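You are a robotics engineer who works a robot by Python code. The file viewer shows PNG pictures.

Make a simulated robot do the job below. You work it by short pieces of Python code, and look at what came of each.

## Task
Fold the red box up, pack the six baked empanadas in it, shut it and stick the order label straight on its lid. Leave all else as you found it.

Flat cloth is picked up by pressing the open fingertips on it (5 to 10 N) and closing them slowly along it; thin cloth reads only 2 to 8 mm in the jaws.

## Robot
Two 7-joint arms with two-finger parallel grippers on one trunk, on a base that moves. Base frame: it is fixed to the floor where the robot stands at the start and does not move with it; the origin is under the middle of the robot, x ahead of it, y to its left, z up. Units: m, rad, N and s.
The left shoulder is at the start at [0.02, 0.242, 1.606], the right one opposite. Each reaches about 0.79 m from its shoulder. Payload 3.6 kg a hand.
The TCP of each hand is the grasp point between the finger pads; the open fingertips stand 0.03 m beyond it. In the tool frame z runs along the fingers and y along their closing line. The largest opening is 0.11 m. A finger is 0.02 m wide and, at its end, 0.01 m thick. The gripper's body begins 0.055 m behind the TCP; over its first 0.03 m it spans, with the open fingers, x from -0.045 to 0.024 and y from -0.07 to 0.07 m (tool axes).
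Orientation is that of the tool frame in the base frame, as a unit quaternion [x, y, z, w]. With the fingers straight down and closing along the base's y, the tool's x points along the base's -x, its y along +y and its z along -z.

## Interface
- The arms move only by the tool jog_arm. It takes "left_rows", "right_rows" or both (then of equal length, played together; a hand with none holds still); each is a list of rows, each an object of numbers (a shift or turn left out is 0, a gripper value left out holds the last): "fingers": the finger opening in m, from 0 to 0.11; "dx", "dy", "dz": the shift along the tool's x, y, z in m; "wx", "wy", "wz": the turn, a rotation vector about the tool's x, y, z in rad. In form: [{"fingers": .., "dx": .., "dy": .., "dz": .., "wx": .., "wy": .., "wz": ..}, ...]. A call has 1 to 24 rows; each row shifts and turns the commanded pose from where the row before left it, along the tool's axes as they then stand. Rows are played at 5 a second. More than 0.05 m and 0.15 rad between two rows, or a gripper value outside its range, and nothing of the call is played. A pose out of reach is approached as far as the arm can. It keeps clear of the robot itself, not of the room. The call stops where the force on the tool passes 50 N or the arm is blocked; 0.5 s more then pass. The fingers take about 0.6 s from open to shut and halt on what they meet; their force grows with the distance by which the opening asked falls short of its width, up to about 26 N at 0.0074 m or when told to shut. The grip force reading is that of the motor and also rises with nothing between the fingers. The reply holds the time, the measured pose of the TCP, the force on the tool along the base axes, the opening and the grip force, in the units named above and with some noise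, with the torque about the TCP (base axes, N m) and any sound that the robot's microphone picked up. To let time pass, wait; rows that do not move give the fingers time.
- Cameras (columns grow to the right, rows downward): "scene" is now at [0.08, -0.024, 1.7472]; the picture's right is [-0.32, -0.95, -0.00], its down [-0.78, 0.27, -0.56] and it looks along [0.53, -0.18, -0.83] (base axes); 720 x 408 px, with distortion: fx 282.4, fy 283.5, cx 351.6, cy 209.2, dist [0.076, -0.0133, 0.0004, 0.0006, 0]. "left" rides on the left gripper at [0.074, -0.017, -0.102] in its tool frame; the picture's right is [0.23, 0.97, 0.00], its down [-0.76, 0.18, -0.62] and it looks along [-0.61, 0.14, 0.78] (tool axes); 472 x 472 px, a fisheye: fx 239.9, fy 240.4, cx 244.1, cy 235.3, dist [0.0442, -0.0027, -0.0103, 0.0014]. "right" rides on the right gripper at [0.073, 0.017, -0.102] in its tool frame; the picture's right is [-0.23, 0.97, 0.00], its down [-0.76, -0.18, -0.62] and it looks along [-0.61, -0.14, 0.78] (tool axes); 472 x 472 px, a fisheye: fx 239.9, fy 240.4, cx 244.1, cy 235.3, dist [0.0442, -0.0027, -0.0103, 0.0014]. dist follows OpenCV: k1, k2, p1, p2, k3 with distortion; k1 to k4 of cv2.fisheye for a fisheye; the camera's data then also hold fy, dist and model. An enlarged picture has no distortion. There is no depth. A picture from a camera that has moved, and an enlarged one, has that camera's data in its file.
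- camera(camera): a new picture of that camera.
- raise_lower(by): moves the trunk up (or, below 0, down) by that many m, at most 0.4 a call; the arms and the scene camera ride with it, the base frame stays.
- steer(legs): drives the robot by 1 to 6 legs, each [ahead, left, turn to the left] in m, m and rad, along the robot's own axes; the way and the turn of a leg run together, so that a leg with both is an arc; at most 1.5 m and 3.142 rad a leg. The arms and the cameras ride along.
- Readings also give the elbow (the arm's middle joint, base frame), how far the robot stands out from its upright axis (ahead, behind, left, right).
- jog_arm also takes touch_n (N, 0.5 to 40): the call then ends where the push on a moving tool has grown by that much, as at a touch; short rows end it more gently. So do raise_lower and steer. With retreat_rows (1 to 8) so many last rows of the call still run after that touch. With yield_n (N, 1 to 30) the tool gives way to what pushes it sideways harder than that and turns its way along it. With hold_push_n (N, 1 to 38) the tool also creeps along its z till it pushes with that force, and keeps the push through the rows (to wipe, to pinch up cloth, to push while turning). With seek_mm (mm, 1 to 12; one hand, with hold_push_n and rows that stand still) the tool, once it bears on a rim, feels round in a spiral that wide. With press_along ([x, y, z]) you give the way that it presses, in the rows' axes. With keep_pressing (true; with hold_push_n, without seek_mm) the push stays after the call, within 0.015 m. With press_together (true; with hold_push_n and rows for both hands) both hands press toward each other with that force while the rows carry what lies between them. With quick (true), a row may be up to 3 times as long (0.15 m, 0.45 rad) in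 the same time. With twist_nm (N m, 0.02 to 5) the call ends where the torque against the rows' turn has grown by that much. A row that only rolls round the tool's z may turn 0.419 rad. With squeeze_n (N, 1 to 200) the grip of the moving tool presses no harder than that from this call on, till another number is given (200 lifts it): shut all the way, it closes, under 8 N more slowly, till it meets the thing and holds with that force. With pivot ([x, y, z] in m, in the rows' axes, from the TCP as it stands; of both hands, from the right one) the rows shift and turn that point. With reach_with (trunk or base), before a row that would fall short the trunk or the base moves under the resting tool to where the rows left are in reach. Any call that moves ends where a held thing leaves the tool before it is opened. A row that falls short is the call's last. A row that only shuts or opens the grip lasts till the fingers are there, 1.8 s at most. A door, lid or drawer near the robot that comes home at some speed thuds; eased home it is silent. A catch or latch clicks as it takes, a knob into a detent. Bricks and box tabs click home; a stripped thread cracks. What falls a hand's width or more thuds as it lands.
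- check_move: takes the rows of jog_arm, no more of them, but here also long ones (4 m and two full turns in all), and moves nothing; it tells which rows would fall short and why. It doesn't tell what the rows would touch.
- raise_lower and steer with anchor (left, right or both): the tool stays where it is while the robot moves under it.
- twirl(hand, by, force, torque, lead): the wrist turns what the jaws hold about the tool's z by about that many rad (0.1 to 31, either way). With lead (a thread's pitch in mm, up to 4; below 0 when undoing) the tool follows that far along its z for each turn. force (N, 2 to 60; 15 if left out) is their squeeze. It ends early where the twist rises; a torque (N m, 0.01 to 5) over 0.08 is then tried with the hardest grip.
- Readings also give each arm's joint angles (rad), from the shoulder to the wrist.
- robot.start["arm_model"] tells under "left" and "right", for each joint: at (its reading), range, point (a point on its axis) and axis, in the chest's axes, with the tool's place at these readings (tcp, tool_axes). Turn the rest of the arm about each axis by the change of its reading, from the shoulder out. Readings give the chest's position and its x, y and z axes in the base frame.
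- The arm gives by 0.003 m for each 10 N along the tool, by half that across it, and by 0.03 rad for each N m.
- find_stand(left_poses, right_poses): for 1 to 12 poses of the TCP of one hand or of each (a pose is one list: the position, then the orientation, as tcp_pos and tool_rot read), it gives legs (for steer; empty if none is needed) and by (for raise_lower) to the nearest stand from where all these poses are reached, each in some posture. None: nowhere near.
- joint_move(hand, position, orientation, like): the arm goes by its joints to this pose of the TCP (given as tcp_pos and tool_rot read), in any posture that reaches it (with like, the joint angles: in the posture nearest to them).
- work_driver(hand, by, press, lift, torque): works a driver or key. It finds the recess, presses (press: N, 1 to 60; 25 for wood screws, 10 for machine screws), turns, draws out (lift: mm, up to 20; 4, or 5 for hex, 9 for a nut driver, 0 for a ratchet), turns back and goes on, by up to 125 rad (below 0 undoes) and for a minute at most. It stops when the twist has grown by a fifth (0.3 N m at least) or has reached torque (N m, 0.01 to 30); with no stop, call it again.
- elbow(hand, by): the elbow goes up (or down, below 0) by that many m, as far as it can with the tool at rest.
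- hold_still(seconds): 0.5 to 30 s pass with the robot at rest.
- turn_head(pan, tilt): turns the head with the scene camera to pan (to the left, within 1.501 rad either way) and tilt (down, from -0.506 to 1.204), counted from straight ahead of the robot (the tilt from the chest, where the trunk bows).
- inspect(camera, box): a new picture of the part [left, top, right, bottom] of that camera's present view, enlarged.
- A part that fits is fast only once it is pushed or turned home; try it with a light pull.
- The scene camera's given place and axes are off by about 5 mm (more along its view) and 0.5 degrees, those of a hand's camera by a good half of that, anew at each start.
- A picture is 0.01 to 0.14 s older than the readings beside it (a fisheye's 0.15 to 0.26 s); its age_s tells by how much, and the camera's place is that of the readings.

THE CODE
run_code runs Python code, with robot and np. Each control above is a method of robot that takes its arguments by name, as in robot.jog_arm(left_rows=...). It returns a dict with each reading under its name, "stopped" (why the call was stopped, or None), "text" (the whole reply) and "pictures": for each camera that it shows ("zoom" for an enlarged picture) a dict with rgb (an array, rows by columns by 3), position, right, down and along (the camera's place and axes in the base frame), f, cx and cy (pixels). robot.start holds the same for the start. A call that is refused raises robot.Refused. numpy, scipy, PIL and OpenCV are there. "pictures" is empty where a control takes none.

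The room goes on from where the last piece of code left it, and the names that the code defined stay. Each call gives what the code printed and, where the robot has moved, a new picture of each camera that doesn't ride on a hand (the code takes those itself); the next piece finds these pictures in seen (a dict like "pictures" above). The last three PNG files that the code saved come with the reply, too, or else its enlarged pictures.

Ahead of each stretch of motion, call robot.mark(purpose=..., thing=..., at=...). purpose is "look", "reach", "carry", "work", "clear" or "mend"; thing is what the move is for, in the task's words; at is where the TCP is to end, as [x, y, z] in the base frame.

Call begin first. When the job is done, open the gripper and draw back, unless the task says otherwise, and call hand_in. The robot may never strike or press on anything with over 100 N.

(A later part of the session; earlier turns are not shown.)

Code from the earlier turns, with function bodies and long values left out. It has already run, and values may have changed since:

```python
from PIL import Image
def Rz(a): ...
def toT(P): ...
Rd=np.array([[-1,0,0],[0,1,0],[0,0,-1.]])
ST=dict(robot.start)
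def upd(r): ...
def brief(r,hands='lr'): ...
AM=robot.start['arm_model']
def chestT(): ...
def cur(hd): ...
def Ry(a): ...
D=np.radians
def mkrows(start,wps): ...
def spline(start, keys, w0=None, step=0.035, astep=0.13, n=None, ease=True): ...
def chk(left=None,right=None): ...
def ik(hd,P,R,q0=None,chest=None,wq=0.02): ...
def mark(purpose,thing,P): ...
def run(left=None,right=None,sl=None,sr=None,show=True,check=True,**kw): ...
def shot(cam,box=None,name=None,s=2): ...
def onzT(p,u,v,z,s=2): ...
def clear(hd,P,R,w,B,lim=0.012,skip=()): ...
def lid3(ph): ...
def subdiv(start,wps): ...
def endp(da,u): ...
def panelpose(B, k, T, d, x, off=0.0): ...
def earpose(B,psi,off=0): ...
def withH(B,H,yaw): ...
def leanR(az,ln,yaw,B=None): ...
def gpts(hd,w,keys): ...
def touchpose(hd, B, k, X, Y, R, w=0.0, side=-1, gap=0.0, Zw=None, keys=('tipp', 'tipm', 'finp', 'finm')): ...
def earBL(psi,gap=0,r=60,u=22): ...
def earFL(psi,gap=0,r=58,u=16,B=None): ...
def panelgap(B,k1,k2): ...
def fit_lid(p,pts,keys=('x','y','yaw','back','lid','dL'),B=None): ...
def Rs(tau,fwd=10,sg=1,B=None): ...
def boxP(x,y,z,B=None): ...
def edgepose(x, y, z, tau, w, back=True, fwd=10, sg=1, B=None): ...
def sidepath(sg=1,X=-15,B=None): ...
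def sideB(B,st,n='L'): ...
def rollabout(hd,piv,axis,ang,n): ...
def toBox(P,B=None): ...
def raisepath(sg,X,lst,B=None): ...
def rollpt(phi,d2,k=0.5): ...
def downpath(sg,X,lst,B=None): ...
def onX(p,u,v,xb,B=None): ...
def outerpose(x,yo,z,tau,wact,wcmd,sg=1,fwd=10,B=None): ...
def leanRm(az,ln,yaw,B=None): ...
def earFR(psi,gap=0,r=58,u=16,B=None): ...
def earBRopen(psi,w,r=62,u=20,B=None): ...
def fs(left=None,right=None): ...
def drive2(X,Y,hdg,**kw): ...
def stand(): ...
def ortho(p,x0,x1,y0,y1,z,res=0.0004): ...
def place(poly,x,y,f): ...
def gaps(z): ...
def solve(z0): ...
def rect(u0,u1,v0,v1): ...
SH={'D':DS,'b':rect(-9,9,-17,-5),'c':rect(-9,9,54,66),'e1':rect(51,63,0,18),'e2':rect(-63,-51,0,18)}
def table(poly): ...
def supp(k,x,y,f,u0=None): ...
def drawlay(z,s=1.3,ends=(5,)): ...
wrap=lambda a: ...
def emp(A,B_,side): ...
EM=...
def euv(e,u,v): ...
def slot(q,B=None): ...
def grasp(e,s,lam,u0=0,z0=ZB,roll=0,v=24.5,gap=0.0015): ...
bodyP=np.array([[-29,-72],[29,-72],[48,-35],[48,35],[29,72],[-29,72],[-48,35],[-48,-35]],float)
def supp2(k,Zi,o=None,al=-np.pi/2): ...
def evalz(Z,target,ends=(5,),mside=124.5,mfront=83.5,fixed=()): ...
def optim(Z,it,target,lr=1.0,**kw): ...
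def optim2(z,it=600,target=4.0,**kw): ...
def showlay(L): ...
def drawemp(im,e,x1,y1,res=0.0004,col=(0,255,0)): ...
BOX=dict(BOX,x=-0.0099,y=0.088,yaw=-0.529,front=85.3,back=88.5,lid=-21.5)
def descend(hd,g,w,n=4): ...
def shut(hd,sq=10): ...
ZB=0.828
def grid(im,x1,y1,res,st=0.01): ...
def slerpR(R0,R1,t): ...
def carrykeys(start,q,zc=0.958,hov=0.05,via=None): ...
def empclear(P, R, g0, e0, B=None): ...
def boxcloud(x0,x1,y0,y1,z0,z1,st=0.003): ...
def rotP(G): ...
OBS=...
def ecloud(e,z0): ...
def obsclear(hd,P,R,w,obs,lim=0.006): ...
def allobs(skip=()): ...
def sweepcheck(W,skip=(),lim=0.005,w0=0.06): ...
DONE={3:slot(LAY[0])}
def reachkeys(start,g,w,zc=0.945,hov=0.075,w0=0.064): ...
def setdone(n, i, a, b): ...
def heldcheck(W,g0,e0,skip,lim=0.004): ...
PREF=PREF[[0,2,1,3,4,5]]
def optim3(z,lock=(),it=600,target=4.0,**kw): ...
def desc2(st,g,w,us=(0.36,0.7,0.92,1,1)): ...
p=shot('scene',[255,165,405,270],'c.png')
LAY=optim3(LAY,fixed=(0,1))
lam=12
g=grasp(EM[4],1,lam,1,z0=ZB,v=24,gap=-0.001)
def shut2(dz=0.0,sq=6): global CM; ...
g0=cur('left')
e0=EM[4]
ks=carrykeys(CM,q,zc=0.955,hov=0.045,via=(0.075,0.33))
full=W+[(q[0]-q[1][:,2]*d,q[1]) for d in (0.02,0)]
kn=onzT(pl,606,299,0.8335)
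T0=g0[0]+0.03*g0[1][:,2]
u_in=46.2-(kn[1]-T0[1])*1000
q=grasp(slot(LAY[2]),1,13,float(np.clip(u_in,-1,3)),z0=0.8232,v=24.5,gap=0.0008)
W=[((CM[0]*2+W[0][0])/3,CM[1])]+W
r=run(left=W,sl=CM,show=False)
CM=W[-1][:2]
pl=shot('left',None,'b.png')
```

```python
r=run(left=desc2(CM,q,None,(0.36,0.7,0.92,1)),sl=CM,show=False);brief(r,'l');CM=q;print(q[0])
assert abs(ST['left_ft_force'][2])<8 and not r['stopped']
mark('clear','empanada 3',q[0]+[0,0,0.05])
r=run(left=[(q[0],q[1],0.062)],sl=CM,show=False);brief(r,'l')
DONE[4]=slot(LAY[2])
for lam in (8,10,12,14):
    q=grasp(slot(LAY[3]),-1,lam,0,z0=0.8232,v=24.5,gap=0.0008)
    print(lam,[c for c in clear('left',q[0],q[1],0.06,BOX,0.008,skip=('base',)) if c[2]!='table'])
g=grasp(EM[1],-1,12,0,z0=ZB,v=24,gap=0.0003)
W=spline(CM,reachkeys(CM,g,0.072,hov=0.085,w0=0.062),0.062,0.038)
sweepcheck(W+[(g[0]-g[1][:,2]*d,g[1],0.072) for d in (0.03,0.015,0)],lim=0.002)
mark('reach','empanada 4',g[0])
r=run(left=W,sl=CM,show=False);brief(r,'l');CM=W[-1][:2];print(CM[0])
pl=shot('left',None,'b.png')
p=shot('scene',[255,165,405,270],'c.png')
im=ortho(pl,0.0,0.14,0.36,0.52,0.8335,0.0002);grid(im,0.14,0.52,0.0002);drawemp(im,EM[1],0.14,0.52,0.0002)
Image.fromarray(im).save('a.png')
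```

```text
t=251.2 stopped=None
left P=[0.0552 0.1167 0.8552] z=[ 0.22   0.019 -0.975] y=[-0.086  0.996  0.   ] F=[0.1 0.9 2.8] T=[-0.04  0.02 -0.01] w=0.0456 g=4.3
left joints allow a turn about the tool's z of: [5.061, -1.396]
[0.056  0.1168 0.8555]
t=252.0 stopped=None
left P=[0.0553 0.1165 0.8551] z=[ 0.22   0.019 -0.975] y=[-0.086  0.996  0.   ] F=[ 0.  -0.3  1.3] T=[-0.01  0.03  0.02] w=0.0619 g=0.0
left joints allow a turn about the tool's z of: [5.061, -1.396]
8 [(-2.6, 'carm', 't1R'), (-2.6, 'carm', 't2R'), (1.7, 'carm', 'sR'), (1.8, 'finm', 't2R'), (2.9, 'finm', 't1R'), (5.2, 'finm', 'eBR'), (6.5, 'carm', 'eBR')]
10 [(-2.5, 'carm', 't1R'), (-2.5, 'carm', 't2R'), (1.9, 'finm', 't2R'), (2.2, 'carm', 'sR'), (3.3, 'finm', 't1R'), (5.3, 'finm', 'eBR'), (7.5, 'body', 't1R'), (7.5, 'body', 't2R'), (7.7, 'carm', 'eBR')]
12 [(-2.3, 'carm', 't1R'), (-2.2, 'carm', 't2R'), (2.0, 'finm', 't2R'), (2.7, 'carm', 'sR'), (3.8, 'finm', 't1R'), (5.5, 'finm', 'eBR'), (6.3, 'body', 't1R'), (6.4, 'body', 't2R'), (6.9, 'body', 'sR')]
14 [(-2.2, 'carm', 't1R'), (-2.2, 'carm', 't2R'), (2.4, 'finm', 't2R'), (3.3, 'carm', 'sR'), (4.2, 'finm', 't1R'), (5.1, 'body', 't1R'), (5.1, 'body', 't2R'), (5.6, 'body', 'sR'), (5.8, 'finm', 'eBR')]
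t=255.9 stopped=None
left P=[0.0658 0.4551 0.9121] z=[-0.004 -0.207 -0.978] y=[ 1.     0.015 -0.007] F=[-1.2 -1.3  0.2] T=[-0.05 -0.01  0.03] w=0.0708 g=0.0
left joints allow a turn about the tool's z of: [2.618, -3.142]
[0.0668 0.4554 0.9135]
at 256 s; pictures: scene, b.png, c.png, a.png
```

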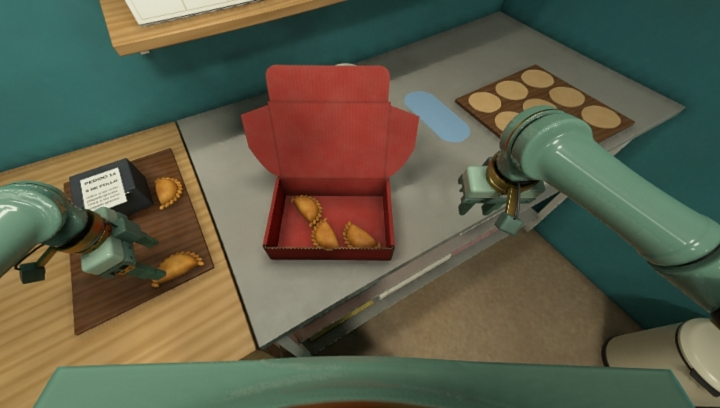

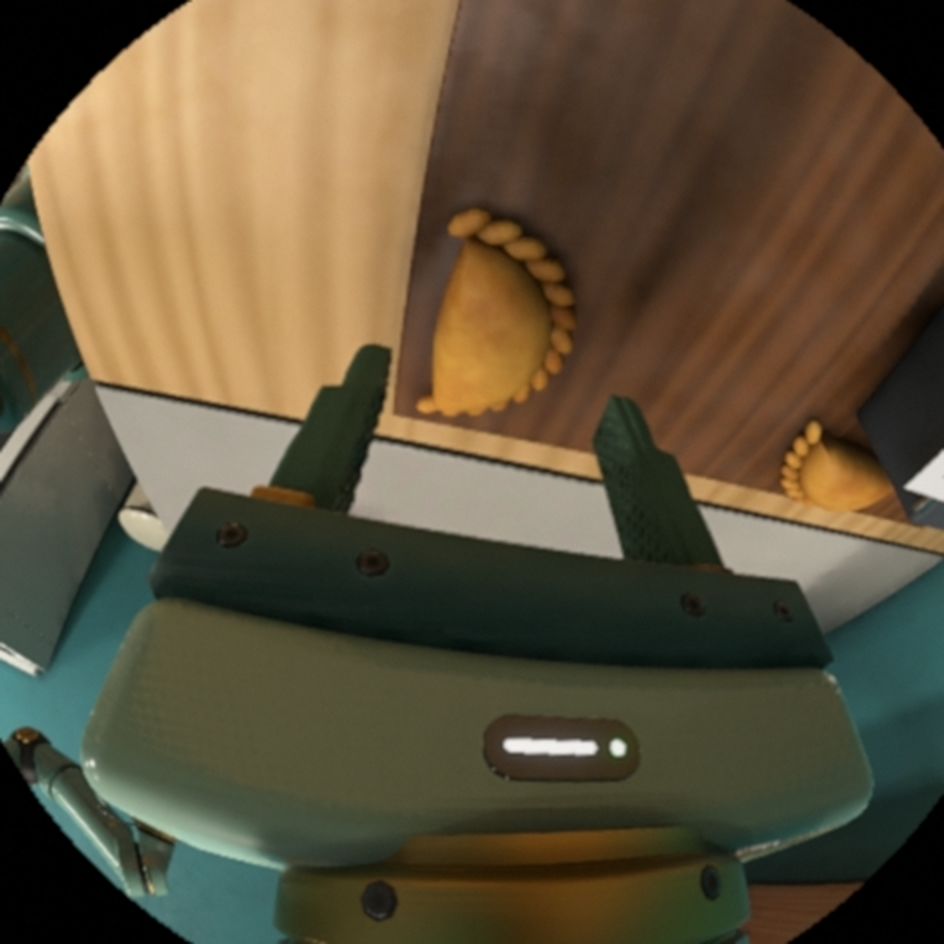

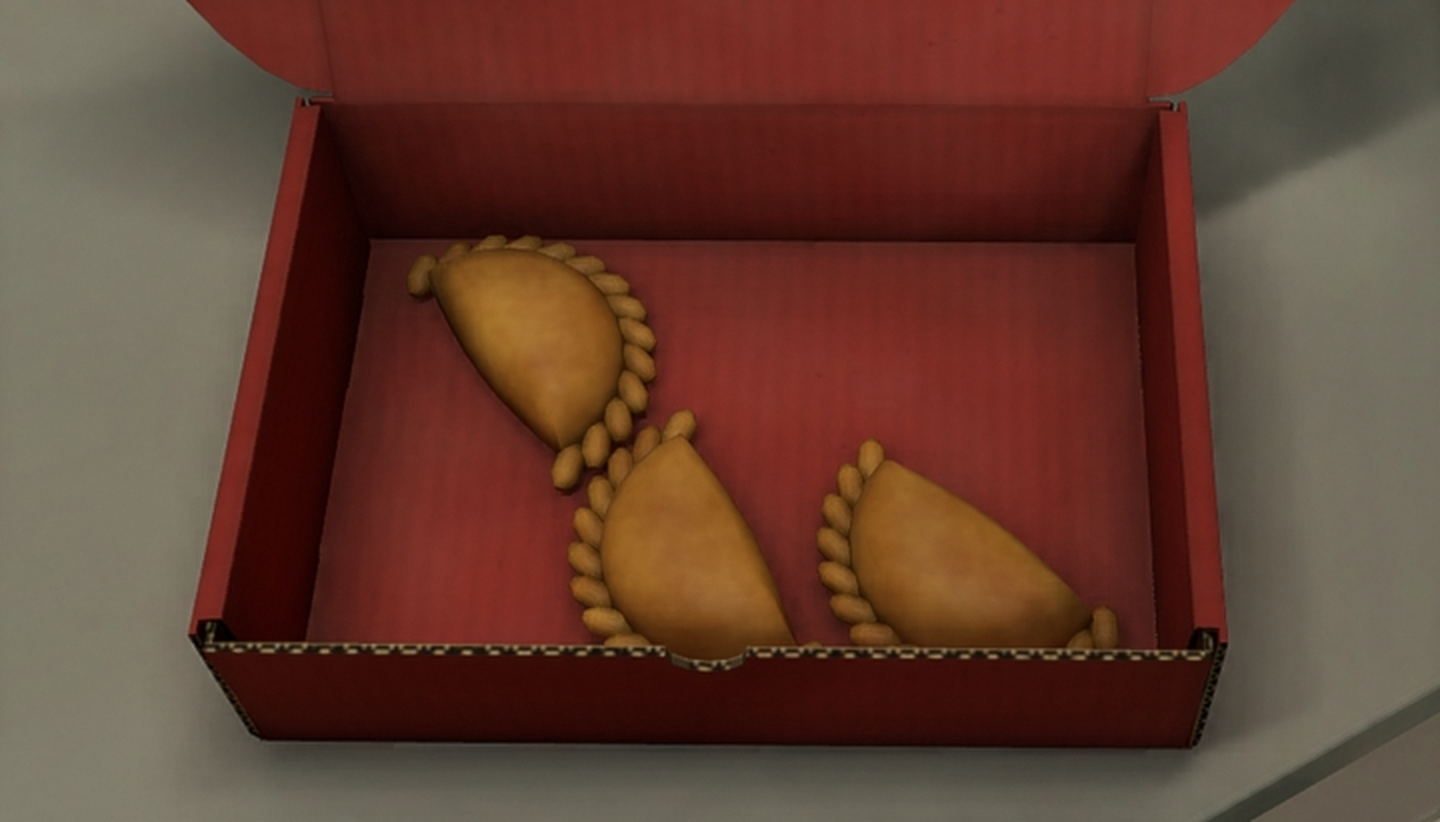

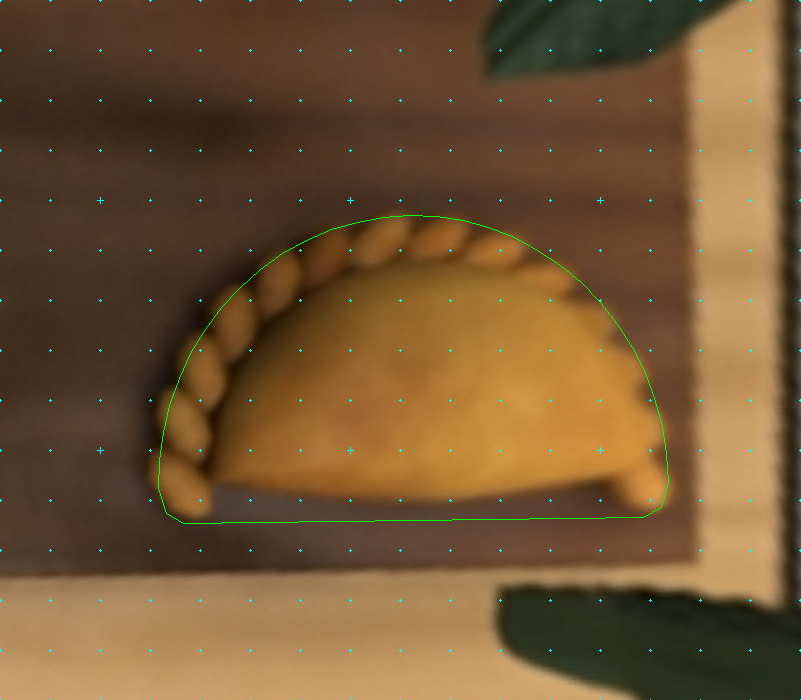

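```python
setdone(4,2,toBox(onzT(p,423,276,0.829)),toBox(onzT(p,567,468,0.829)))
PREF[3]=[0,-0.14];LAY=optim3(LAY,fixed=(0,1,2),lock=(3,));showlay(LAY)
g=grasp(EM[1],-1,8,0,z0=ZB,v=24,gap=0.0003)
r=run(left=desc2(CM,g,0.072),sl=CM,show=False);brief(r,'l');CM=g;print(g[0])
fz=ST['left_ft_force'][2];assert fz<9
r=shut2(0.0012 if fz>3 else 0)
g0=cur('left');e0=EM[1]
q=grasp(slot(LAY[3]),-1,8,0,z0=0.8232,v=24.5,gap=0.0008)
W=spline(CM,carrykeys(CM,q,zc=0.955,hov=0.045),None,0.034);W=[((CM[0]*2+W[0][0])/3,CM[1])]+W
full=W+[(q[0]-q[1][:,2]*d,q[1]) for d in (0.02,0)]
sweepcheck(full,skip=(1,),w0=0.047,lim=0.004);heldcheck(full,g0,e0,(1,),0.005);print(len(W))
pl=shot('left',None,'b.png')
```

```text
planned [48.4 62.4] -54.8 found [47.7 61.8] -53.3 chord 91.1
E [46.1] min gap [-0.5]
[[-46.7 -61.4 140.4   0.2   0. ]
 [-40.6  19.8 117.3  -4.    0. ]
 [ 47.7  61.8 -53.3   2.3  14.6]
 [ 36.9 -79.9  77.6   0.   -8. ]
 [ 46.  -13.8 -61.6  -1.2  15.1]
 [-33.3  93.4 117.1  -0.   -6.8]]
t=257.0 stopped=None
left P=[0.0654 0.4415 0.8594] z=[-0.001 -0.135 -0.991] y=[ 1.     0.013 -0.003] F=[-0.4 -1.1  1.5] T=[ 0.05 -0.05  0.02] w=0.0708 g=0.0
left joints allow a turn about the tool's z of: [2.618, -3.316]
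[0.0669 0.4419 0.8594]
t=259.0 stopped=None
left P=[0.0659 0.442  0.8594] z=[ 0.001 -0.141 -0.99 ] y=[ 1.     0.013 -0.001] F=[-0.   0.9  1.5] T=[-0.02 -0.08 -0.02] w=0.0504 g=3.8
left joints allow a turn about the tool's z of: [2.618, -3.316]
  near [-0.0214  0.0032  0.8551] [(2.7, 'carm', 't1R'), (2.7, 'carm', 't2R')]
19
at 259 s; pictures: scene, b.png
```

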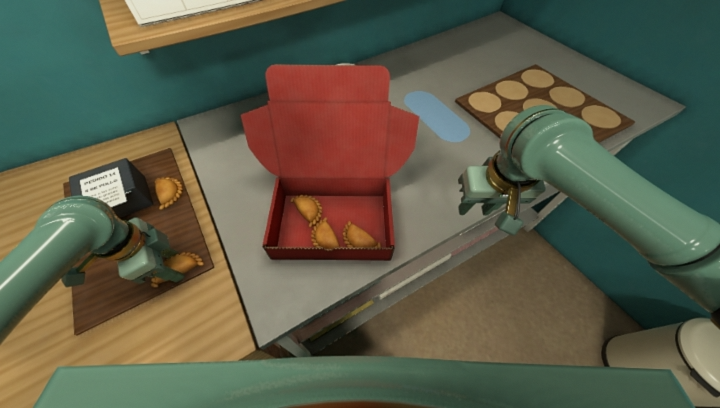

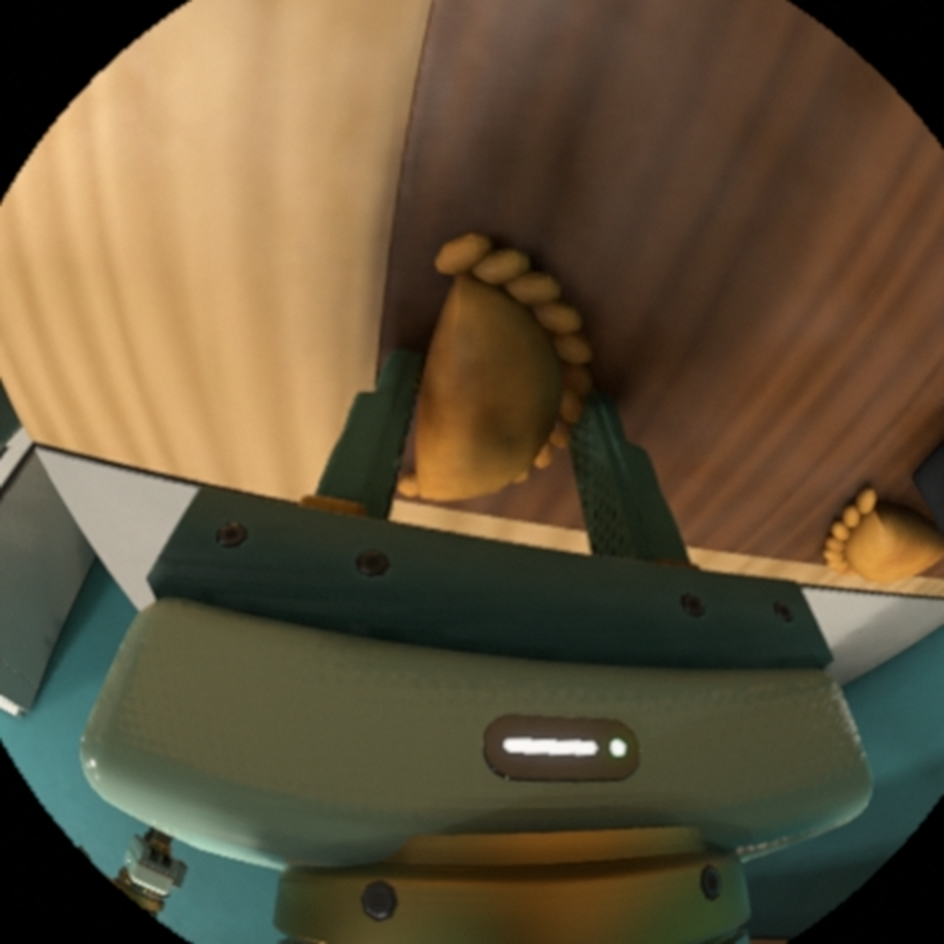

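```python
kn=onzT(pl,463,254,0.8335);T0=g0[0]+0.03*g0[1][:,2];u_in=-(46.2-(kn[1]-T0[1])*1000);print(kn,T0,u_in)
q=grasp(slot(LAY[3]),-1,8,float(np.clip(u_in,-3,3)),z0=0.8232,v=24.5,gap=0.001)
W=spline(CM,carrykeys(CM,q,zc=0.955,hov=0.045),None,0.034);W=[CM,((CM[0]*2+W[0][0])/3,CM[1])]+W
mark('carry','empanada 4',q[0])
r=run(left=W,sl=CM,show=False);brief(r,'l');CM=W[-1][:2];print(CM[0])
assert not r['stopped'] and ST['left_width']>0.043
r=run(left=desc2(CM,q,None,(0.36,0.7,0.92,1)),sl=CM,show=False);brief(r,'l');CM=q;print(q[0])
pl=shot('left',None,'b.png')
```

```text
[0.0437 0.484  0.8335] [0.0659 0.4377 0.8297] 0.08580322590414369
t=263.4 stopped=None
left P=[-0.0276  0.0073  0.8996] z=[ 0.102 -0.091 -0.991] y=[0.681 0.733 0.002] F=[-0.1 -0.1 -0.3] T=[-0.   -0.04  0.  ] w=0.0452 g=4.7
left joints allow a turn about the tool's z of: [4.363, -1.92]
[-0.026   0.0074  0.8999]
t=264.6 stopped=None
left P=[-0.0229  0.0028  0.8547] z=[ 0.101 -0.093 -0.991] y=[0.683 0.731 0.001] F=[-0.3  0.5  0. ] T=[ 0.01  0.03 -0.01] w=0.0452 g=5.1
left joints allow a turn about the tool's z of: [4.189, -1.92]
[-0.0214  0.0031  0.8553]
at 265 s; pictures: scene, b.png
```

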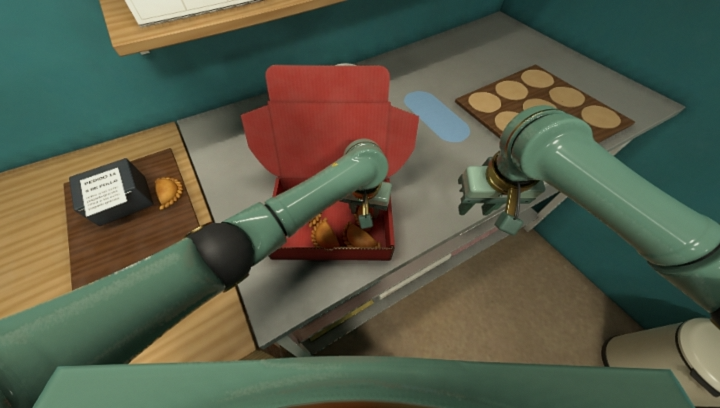

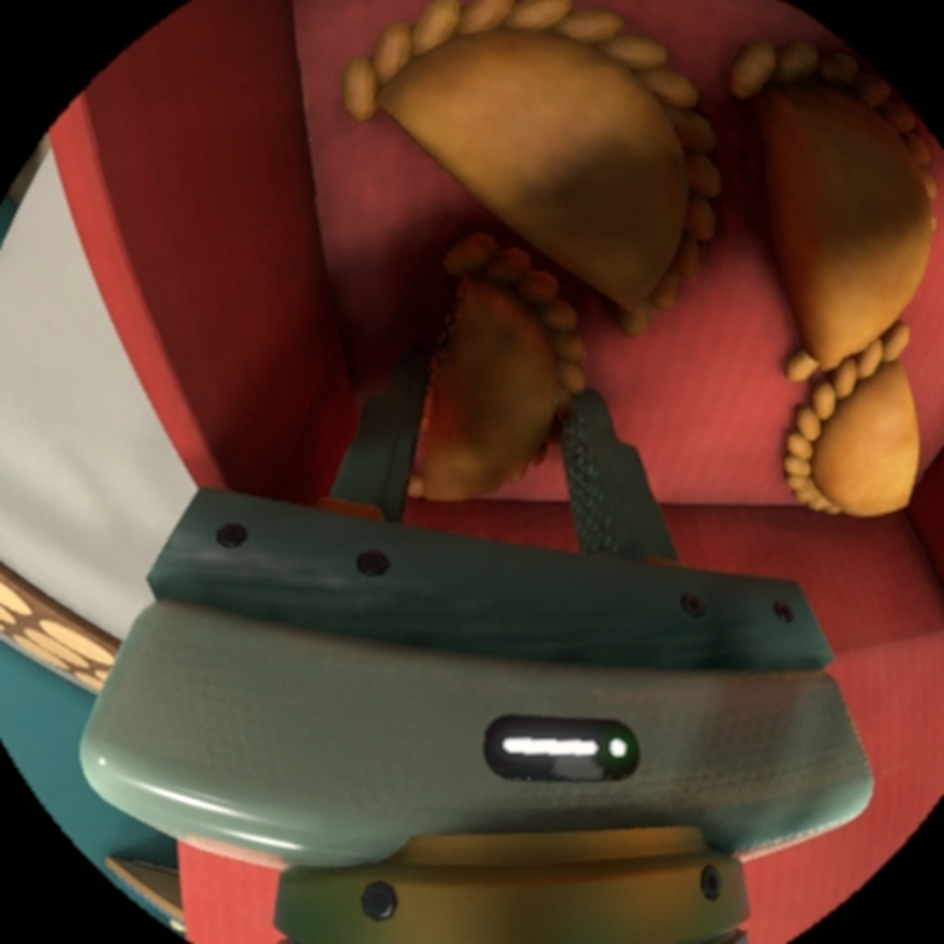

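```python
mark('clear','empanada 4',q[0]+[0,0,0.05])
q2=(q[0]+q[1][:,1]*0.0015,q[1])
r=run(left=[(q2[0],q2[1],0.059)],sl=CM,show=False);brief(r,'l');CM=q2
DONE[1]=slot(LAY[3])
g1=grasp(EM[5],1,14,1,z0=ZB,v=27,roll=3.5,gap=0.001)
ks=reachkeys(CM,g1,0.065,hov=0.11,w0=0.059)
ks[2]=(np.array([0.075,0.23,0.965]),ks[2][1],0.062)
W=spline(CM,ks,0.059,0.038)
sweepcheck(W+[(g1[0]-g1[1][:,2]*d,g1[1],0.065) for d in (0.06,0.04,0.02,0)],lim=0.004);print(len(W));chk(left=W+[g1]) if False else None
c=chk(left=[W[len(W)//2],W[-1],g1])
```

```text
t=265.3 stopped=None
left P=[-0.0228  0.0054  0.853 ] z=[ 0.101 -0.093 -0.991] y=[0.683 0.731 0.001] F=[-1.7 -0.3  2.1] T=[ 0.02  0.   -0.05] w=0.0591 g=0.0
left joints allow a turn about the tool's z of: [4.189, -1.92]
  near [-0.0241  0.0052  0.8763] [(3.9, 'finm', 't2R')]
  near [0.2706 0.4024 0.9013] [(0.3, 'finp', 'printer')]
  near [0.2755 0.4033 0.882 ] [(-0.3, 'finp', 'printer')]
  near [0.2804 0.4042 0.8626] [(-0.9, 'finp', 'printer'), (1.8, 'tipp', 'E5'), (2.9, 'carp', 'bar'), (3.4, 'carp', 'printer')]
18
every row is in reach
at 265 s; pictures: scene
```

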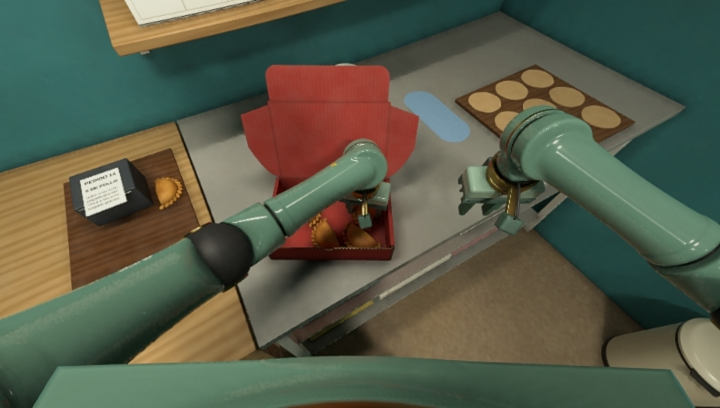

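```python
mark('reach','empanada 5',g1[0])
r=run(left=W,sl=CM,show=False);brief(r,'l');CM=W[-1][:2];print(CM[0],toT(r['left_elbow']))
pl=shot('left',None,'b.png')
p=shot('scene',[255,165,405,270],'c.png')
im=ortho(pl,0.22,0.38,0.35,0.50,0.8335,0.0002);grid(im,0.38,0.50,0.0002);drawemp(im,EM[5],0.38,0.50,0.0002)
Image.fromarray(im).save('a.png')
```

```text
t=269.3 stopped=None
left P=[0.2595 0.4018 0.9381] z=[ 0.238  0.045 -0.97 ] y=[0.062 0.996 0.061] F=[-0.2 -0.  -1.6] T=[0.02 0.   0.  ] w=0.0650 g=0.1
left joints allow a turn about the tool's z of: [4.189, -3.316]
[0.2608 0.4006 0.9401] [-0.0381  0.5338  1.1094]
at 269 s; pictures: scene, b.png, c.png, a.png
```

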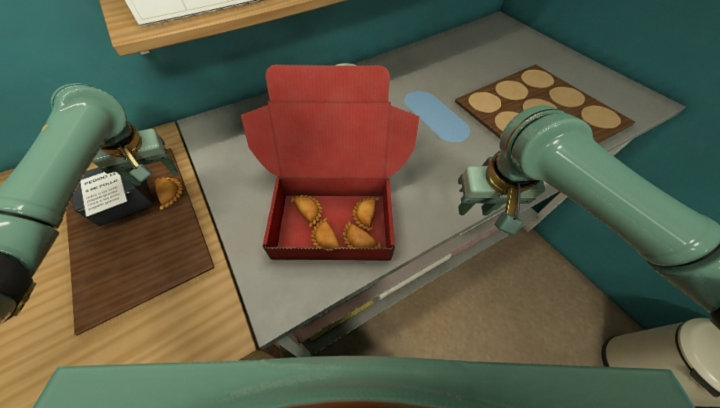

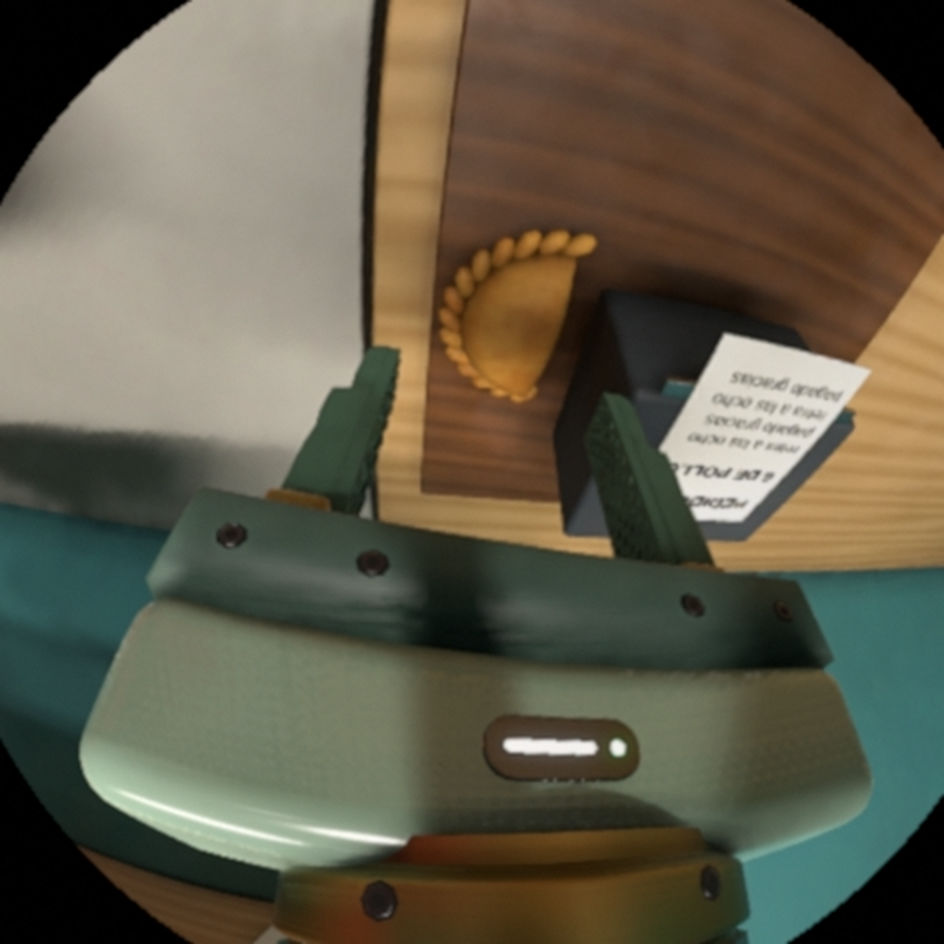

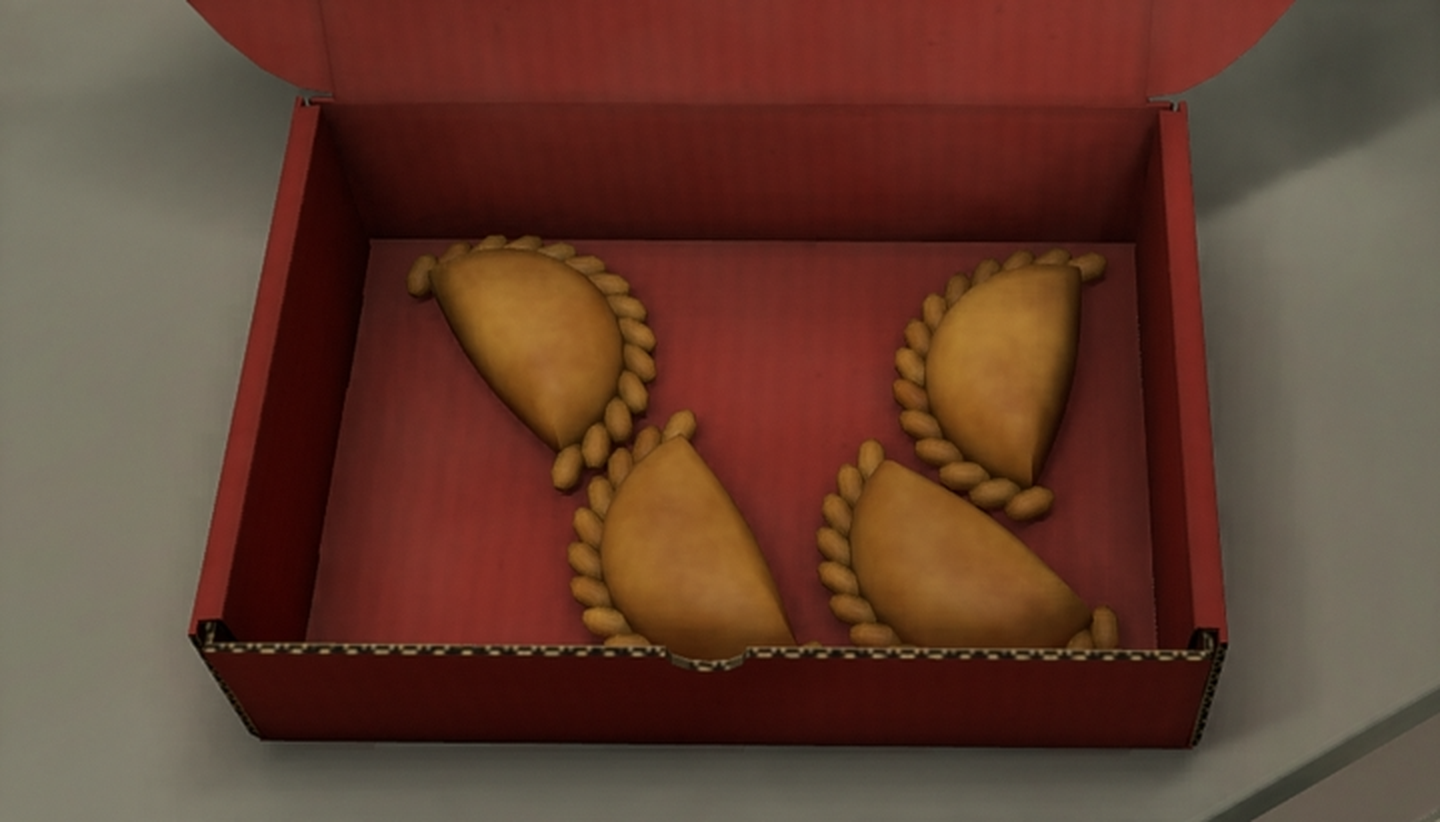

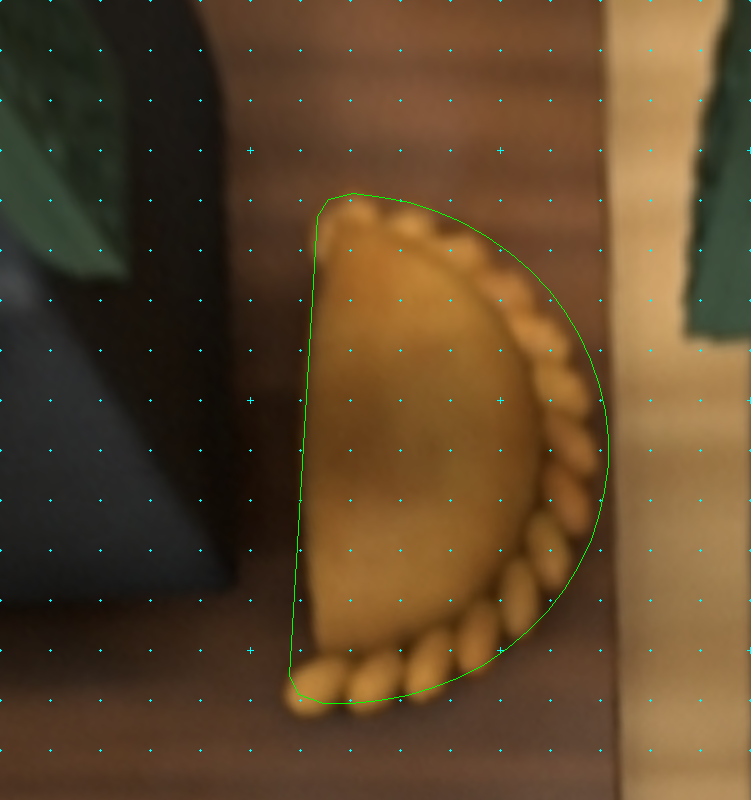

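```python
setdone(1,3,toBox(onzT(p,1030,503,0.829)),toBox(onzT(p,1088,267,0.829)))
PREF[4]=[0,0.25];LAY=optim3(LAY,fixed=(0,1,2,3),lock=(4,));showlay(LAY)
EM[5]['M']=EM[5]['M']+[-0.001,0.0003]
g1=grasp(EM[5],1,14,0,z0=ZB,v=27,roll=3.5,gap=0.0012)
g2=grasp(EM[5],1,14,0,z0=ZB,v=28,gap=0.0003)
W=desc2(CM,g1,0.065,(0.25,0.5,0.72,0.88,0.97,1))
r=run(left=W,sl=CM,show=False);brief(r,'l');CM=g1;print(g1[0])
assert np.linalg.norm(ST['left_ft_force'])<7
r=run(left=[((g1[0]+g2[0])/2,slerpR(g1[1],g2[1],0.5),0.058),(g2[0],g2[1],0.056)],sl=CM,show=False);brief(r,'l');CM=g2;print(g2[0])
fz=ST['left_ft_force'][2];assert fz<9
r=shut2(0.0012 if fz>3 else 0)
pl=shot('left',None,'b.png')
```

```text
planned [ 36.9 -79.9] 77.6 found [ 35.6 -78.2] 76.6 chord 92.1
E [48.9] min gap [-0.4]
[[-46.7 -61.4 140.4   0.2   0. ]
 [-40.6  19.8 117.3  -4.    0. ]
 [ 47.7  61.8 -53.3   2.3  14.6]
 [ 35.6 -78.2  76.6   0.   -8. ]
 [ 46.8 -13.1 -61.1   0.   14. ]
 [-33.3  93.4 117.1  -0.   -6.8]]
t=270.9 stopped=None
left P=[0.2778 0.4047 0.861 ] z=[ 0.24   0.047 -0.97 ] y=[0.062 0.996 0.064] F=[-0.6 -1.  -0.2] T=[-0.01 -0.04  0.03] w=0.0652 g=0.2
left joints allow a turn about the tool's z of: [3.84, -2.967]
[0.2804 0.4044 0.8628]
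t=271.7 stopped=None
left P=[0.2794 0.4039 0.8594] z=[ 0.239 -0.016 -0.971] y=[ 0.062  0.998 -0.001] F=[ 0.  -1.4  2.2] T=[0.07 0.   0.04] w=0.0568 g=0.3
left joints allow a turn about the tool's z of: [3.84, -3.142]
[0.2805 0.4052 0.8598]
t=272.6 stopped=None
left P=[0.2794 0.4041 0.8595] z=[ 0.235 -0.01  -0.972] y=[0.063 0.998 0.005] F=[-0.6 -1.8  2.8] T=[-0.05 -0.01  0.01] w=0.0511 g=3.6
left joints allow a turn about the tool's z of: [3.84, -3.142]
at 273 s; pictures: scene, b.png
```

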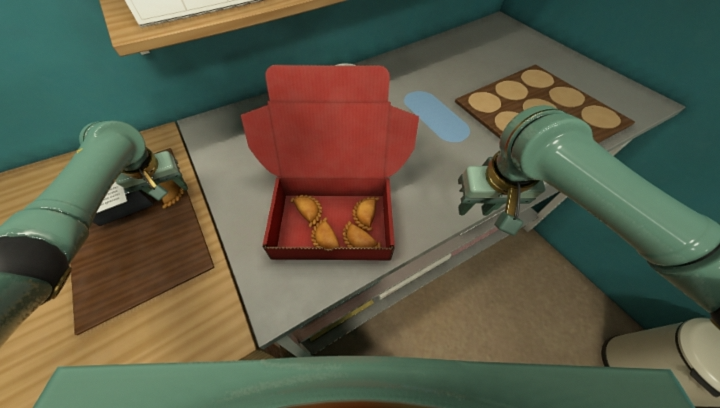

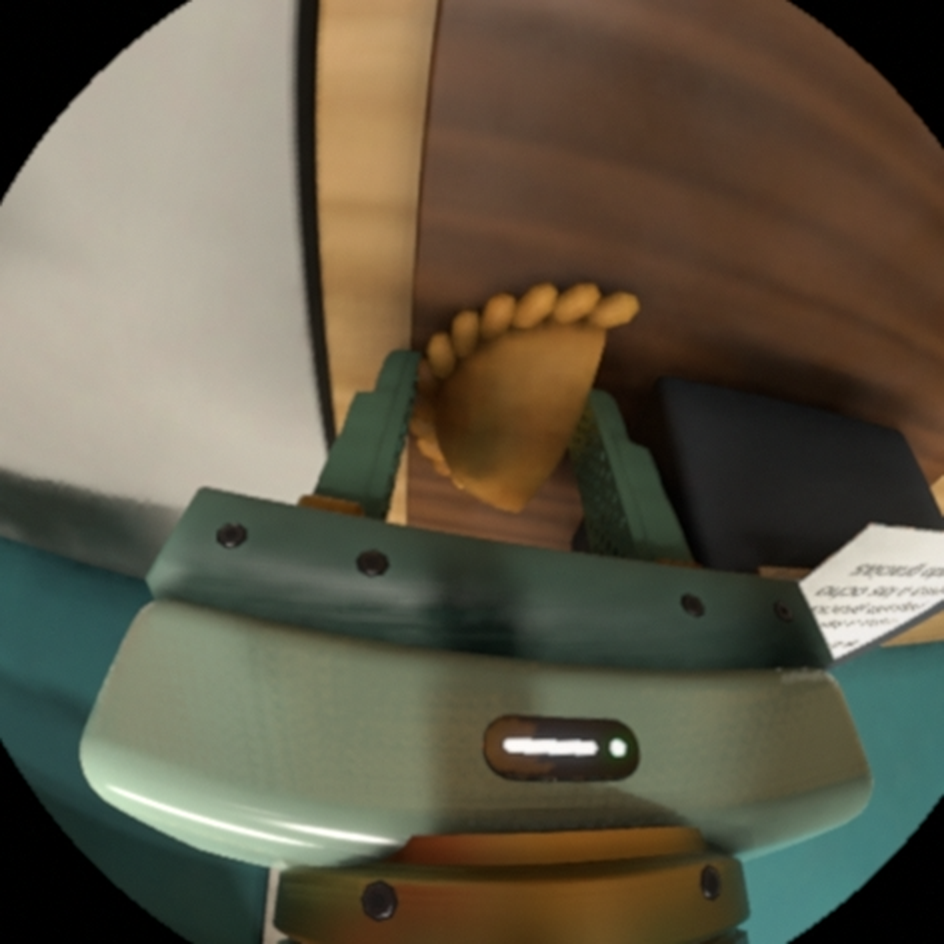

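```python
g0=cur('left');kn=onzT(pl,615,310,0.8335);T0=g0[0]+0.03*g0[1][:,2]
d=Rz(-D(EM[5]['f']-90))@(kn-T0)*1000;print('knob along u, v',d[0],d[1]);u_in=46.2-d[0]
e0=dict(M=T0[:2]-(euv(EM[5],u_in,24.5)-EM[5]['M']),f=EM[5]['f'])
q=grasp(slot(LAY[4]),1,14,float(np.clip(u_in,-3,3)),z0=0.8232,v=24.5,gap=0.001)
ks=carrykeys(CM,q,zc=0.955,hov=0.045,via=(0.085,0.26))
ks[0]=(ks[0][0]+[0,-0.008,0],ks[0][1])
W=spline(CM,ks,None,0.034);W=[CM,CM,CM,((CM[0]*2+W[0][0])/3,CM[1])]+W
full=W[3:]+[(q[0]-q[1][:,2]*d,q[1]) for d in (0.03,0.02,0.01,0)]
sweepcheck(full,skip=(5,),w0=0.047,lim=0.004);heldcheck(full,g0,e0,(5,),0.005);print(len(W))
sweepcheck([(q[0],q[1],0.06)],skip=(5,),lim=0.004)
```

```text
knob along u, v 42.48071166773266 -23.35701137341951
  near [0.0136 0.0533 0.8557] [(3.7, 'tipm', 'in1')]
  held near [0.0136 0.0533 0.8557] [(3.8, 'back'), (4.2, 'in1')]
23
  near [0.0136 0.0533 0.8557] [(0.5, 'tipm', 'in1'), (2.0, 'tipp', 'in2'), (3.8, 'tipp', 'in4')]
at 273 s; pictures: none, as the robot has not moved
```

```python
mark('carry','empanada 5',q[0])
r=run(left=W,sl=CM,show=False);brief(r,'l');CM=W[-1][:2];print(CM[0])
assert not r['stopped'] and ST['left_width']>0.043
r=run(left=desc2(CM,q,None,(0.36,0.65,0.85,0.95,1)),sl=CM,show=False);brief(r,'l');CM=q;print(q[0])
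pl=shot('left',None,'b.png')
```

```text
t=277.7 stopped=None
left P=[0.0027 0.0536 0.8981] z=[ 0.235 -0.008 -0.972] y=[ 0.029  1.    -0.001] F=[ 0.2  0.6 -0.4] T=[-0.02 -0.03  0.01] w=0.0456 g=4.0
left joints allow a turn about the tool's z of: [5.236, -1.222]
[0.0027 0.0536 0.8994]
t=278.9 stopped=None
left P=[0.0131 0.053  0.8545] z=[ 0.235 -0.006 -0.972] y=[0.025 1.    0.   ] F=[-0.4 -0.1  0.2] T=[ 0.   -0.01 -0.01] w=0.0456 g=4.2
left joints allow a turn about the tool's z of: [5.061, -1.222]
[0.0136 0.0533 0.8557]
at 279 s; pictures: scene, b.png
```

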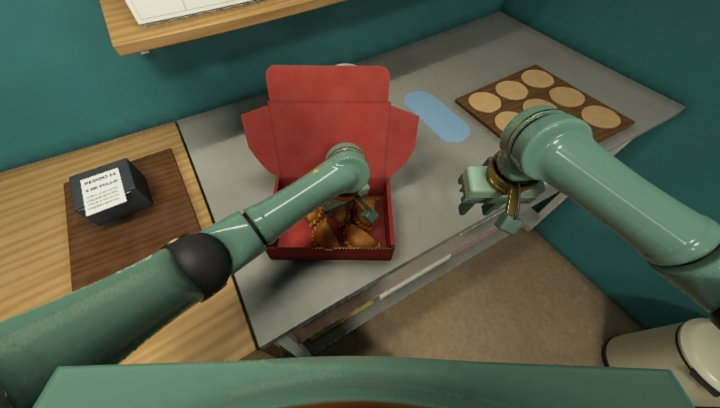

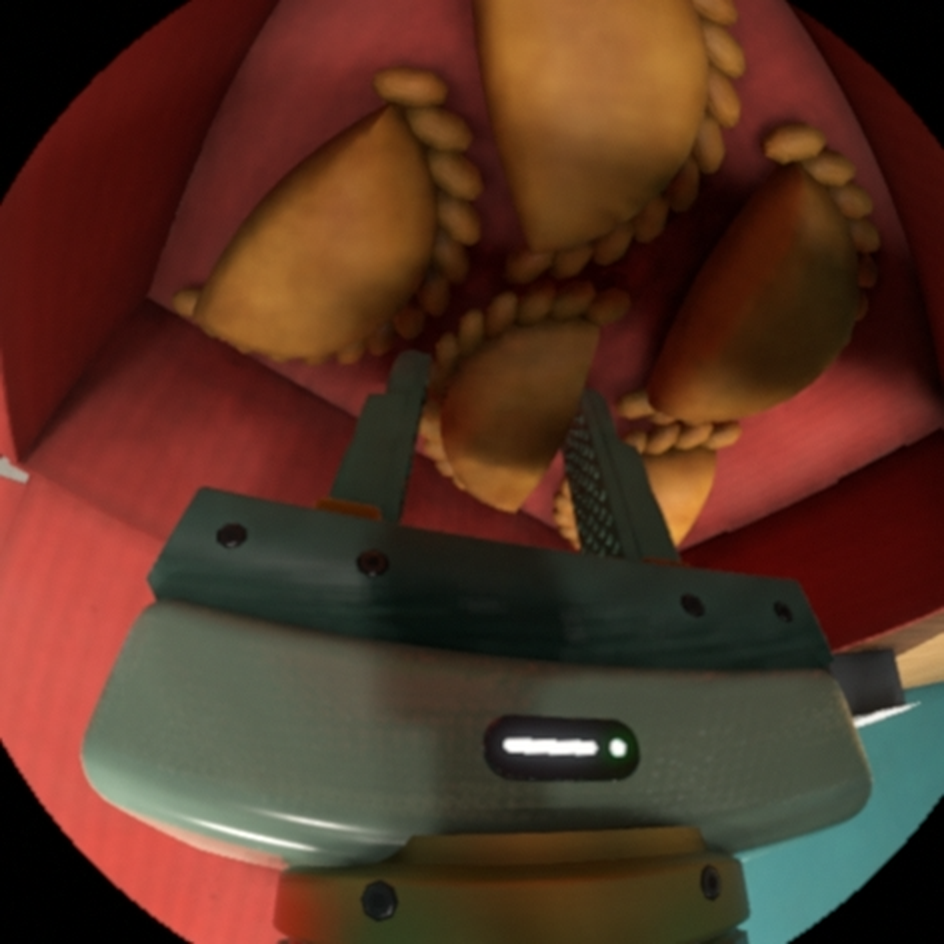

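```python
DONE[5]=slot(LAY[4])
SH.update({'e1':rect(49.5,60,11,29),'e2':rect(-60,-49.5,11,29),'fue':rect(-70,70,10,30),'bodye':bodyP[:,::-1]+[0,20]});TB={k:table(v) for k,v in SH.items()}
Zs=np.repeat(LAY[None],72,0);Zs[:,5,2]=np.arange(72)*np.pi/36;Zs[:,5,0]=-35;Zs[:,5,1]=92;Zs[:,5,4]=-0.25
m=np.zeros_like(Zs)
for t in range(400):
    E_,G,mn=evalz(Zs,5.0,fixed=(0,1,2,3,4));G[:,:,3:]=0;m=0.75*m+G*np.array([1,1,1/900.,0,0])*0.03;Zs=Zs-m
seen_=[]
for i in np.argsort(E_):
    f=round(wrap(np.degrees(Zs[i,5,2])))
    if all(abs(wrap(f-a))>8 for a in seen_): seen_.append(f);print(round(E_[i]),round(mn[i],1),np.round(Zs[i,5,:2],1),f);
E6=dict(M=np.array([0.389,0.533]),f=0.0)
def endgrasp(e,flip,lam,z0=ZB,v=21,gap=0.0003,u0=0):
    R=Rz(D(e['f']))@Ry(-D(lam))@Rz(np.pi if flip else 0)@Rd
    return np.r_[euv(e,u0,v),z0+gap+0.01*np.sin(D(abs(lam)))]-0.03*R[:,2],R
for flip in (0,1):
    g=endgrasp(E6,flip,14);print(flip,g[0],obsclear('left',g[0],g[1],0.11,OBS,0.012))
    hv=(g[0]-g[1][:,2]*0.06,g[1])
    mid=(np.array([0.1,0.3,0.97]),Rz(D(-90 if flip else 0))@Rd)
    c=robot.check_move(left_rows=mkrows(CM,[(CM[0]+[0,0,0.1],CM[1]),mid,hv,g]));print(c['text'])
```

```text
79 -0.6 [-32.1  93.7] 116
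114 -3.0 [-25.1  93.4] -90
1316 -14.0 [-43.7  73.2] -125
1454 -16.4 [-29.7  87.8] 45
1478 -17.5 [-66.7  67.7] -1
0 [0.4027 0.533  0.8598] [(7.4, 'body', 'printer'), (10.7, 'carm', 'printer'), (11.9, 'finm', 'printer')]
left hand would fall short: row 3, 4 (row 3: the arm is stretched; short by 0.07 m and 0.052 rad; the last pose is in reach with the trunk moved by -0.3 m; with reach_with the robot looks for a place from which the rows are in reach)
1 [0.4027 0.533  0.8598] [(5.9, 'pack', 'label'), (6.9, 'body', 'printer'), (7.4, 'pack', 'printer'), (10.7, 'carp', 'printer'), (11.9, 'finp', 'printer')]
left hand would fall short: row 3, 4 (row 3: the arm is stretched; short by 0.067 m and 0.279 rad; the last pose is in reach with the trunk moved by -0.3 m; with reach_with the robot looks for a place from which the rows are in reach)
at 279 s; pictures: scene
```

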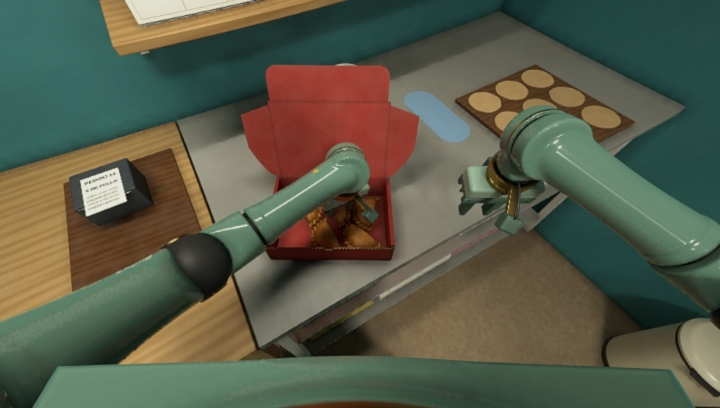

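```python
SX,SH_=stand()
def chestAt(z,pitch):
    Rr=Rz(D(SH_))@Ry(pitch);return np.r_[SX,0]+Rz(D(SH_))@np.array([0.34*np.sin(pitch),0,z]),Rr
print(chestT()[0],chestAt(1.2904,0.068)[0],AM['left']['point'][0],AM['left']['point'][3],AM['left']['point'][5])
g=endgrasp(E6,1,14)
# how far does each trunk height reach?  bisect on X with check_move's hint
import re
mid=(np.array([0.1,0.3,0.97]),Rz(D(-90))@Rd)
for X in (0.33,0.345,0.36,0.375,0.385,0.395,0.403,0.415,0.43):
    gg=(np.array([X,0.533,0.86]),g[1])
    c=robot.check_move(left_rows=mkrows(CM,[(CM[0]+[0,0,0.1],CM[1]),mid,gg]));m=re.search(r'trunk moved by (-?[\d.]+)',c['text']);print(X,m.group(1) if m else c['text'][:60])
for z,pt in ((1.09,0.22),(1.02,0.28),(0.99,0.31)):
    ch=chestAt(z,pt)
    q_,e_,el=ik('right',*cur('right'),chest=ch);print(z,'right',round(e_,4),np.round(el,3),np.round(q_,2))
    for P in ([0.27,0.44,0.96],g[0]-g[1][:,2]*0.07,g[0]):
        q_,e_,el=ik('left',np.array(P),g[1],q0=[0.8,0.6,-0.5,0.8,1.0,-1.4,-2.3],chest=ch);print('   left',round(e_,4),np.round(el,3),np.round(q_,2))
```

```text
[-0.4161  0.2573  1.2924] [-0.4155  0.2633  1.2904] [0.0196, 0.174, 0.0002] [0.1267, 0.2788, -0.292] [0.338, 0.0819, -0.2721]
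0.33 -0.15
0.345 -0.15
0.36 -0.2
0.375 -0.25
0.385 -0.25
0.395 -0.3
0.403 -0.3
0.415 -0.2
0.43 -0.25
1.09 right 0.0 [-0.435 -0.291  1.064] [ 1.59  1.   -1.01  2.29  2.5  -2.41  2.17]
   left 0.0001 [0.02  0.616 1.04 ] [ 1.3   1.18 -0.72  1.59  2.   -2.24 -1.58]
   left 0.0 [0.061 0.53  1.034] [ 1.42  0.84 -0.32  0.72  1.31 -2.07 -2.39]
   left 0.0001 [0.069 0.504 1.039] [ 1.47  0.76 -0.38  0.4   1.13 -1.71 -2.66]
1.02 right 0.0 [-0.421 -0.3    1.052] [ 1.98  1.01 -1.11  2.25  2.79 -2.47  2.25]
   left 0.0001 [0.036 0.613 1.009] [ 1.66  1.23 -0.9   1.6   2.26 -2.44 -1.43]
   left 0.0 [0.078 0.529 0.988] [ 1.59  0.88 -0.31  0.8   1.46 -2.35 -2.22]
   left 0.0 [0.078 0.522 0.967] [ 1.5   0.85 -0.31  0.69  1.3  -2.07 -2.42]
0.99 right 0.0001 [-0.424 -0.299  1.057] [ 2.23  1.02 -1.25  2.22  2.86 -2.4   2.2 ]
   left 0.0001 [0.042 0.611 0.997] [ 1.86  1.24 -1.02  1.59  2.38 -2.52 -1.36]
   left 0.0001 [0.086 0.528 0.972] [ 1.69  0.89 -0.34  0.82  1.55 -2.47 -2.14]
   left 0.0 [0.085 0.524 0.944] [ 1.56  0.87 -0.3   0.76  1.37 -2.2  -2.34]
at 279 s; pictures: scene
```

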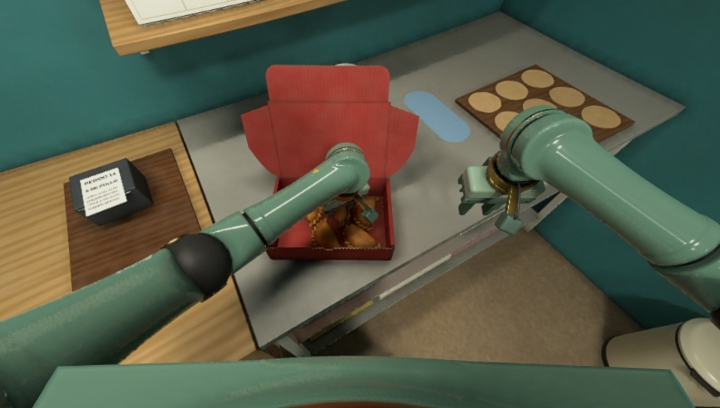

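```python
p=shot('scene',[255,165,405,270],'a.png')
```

```text
at 279 s; pictures: a.png
```

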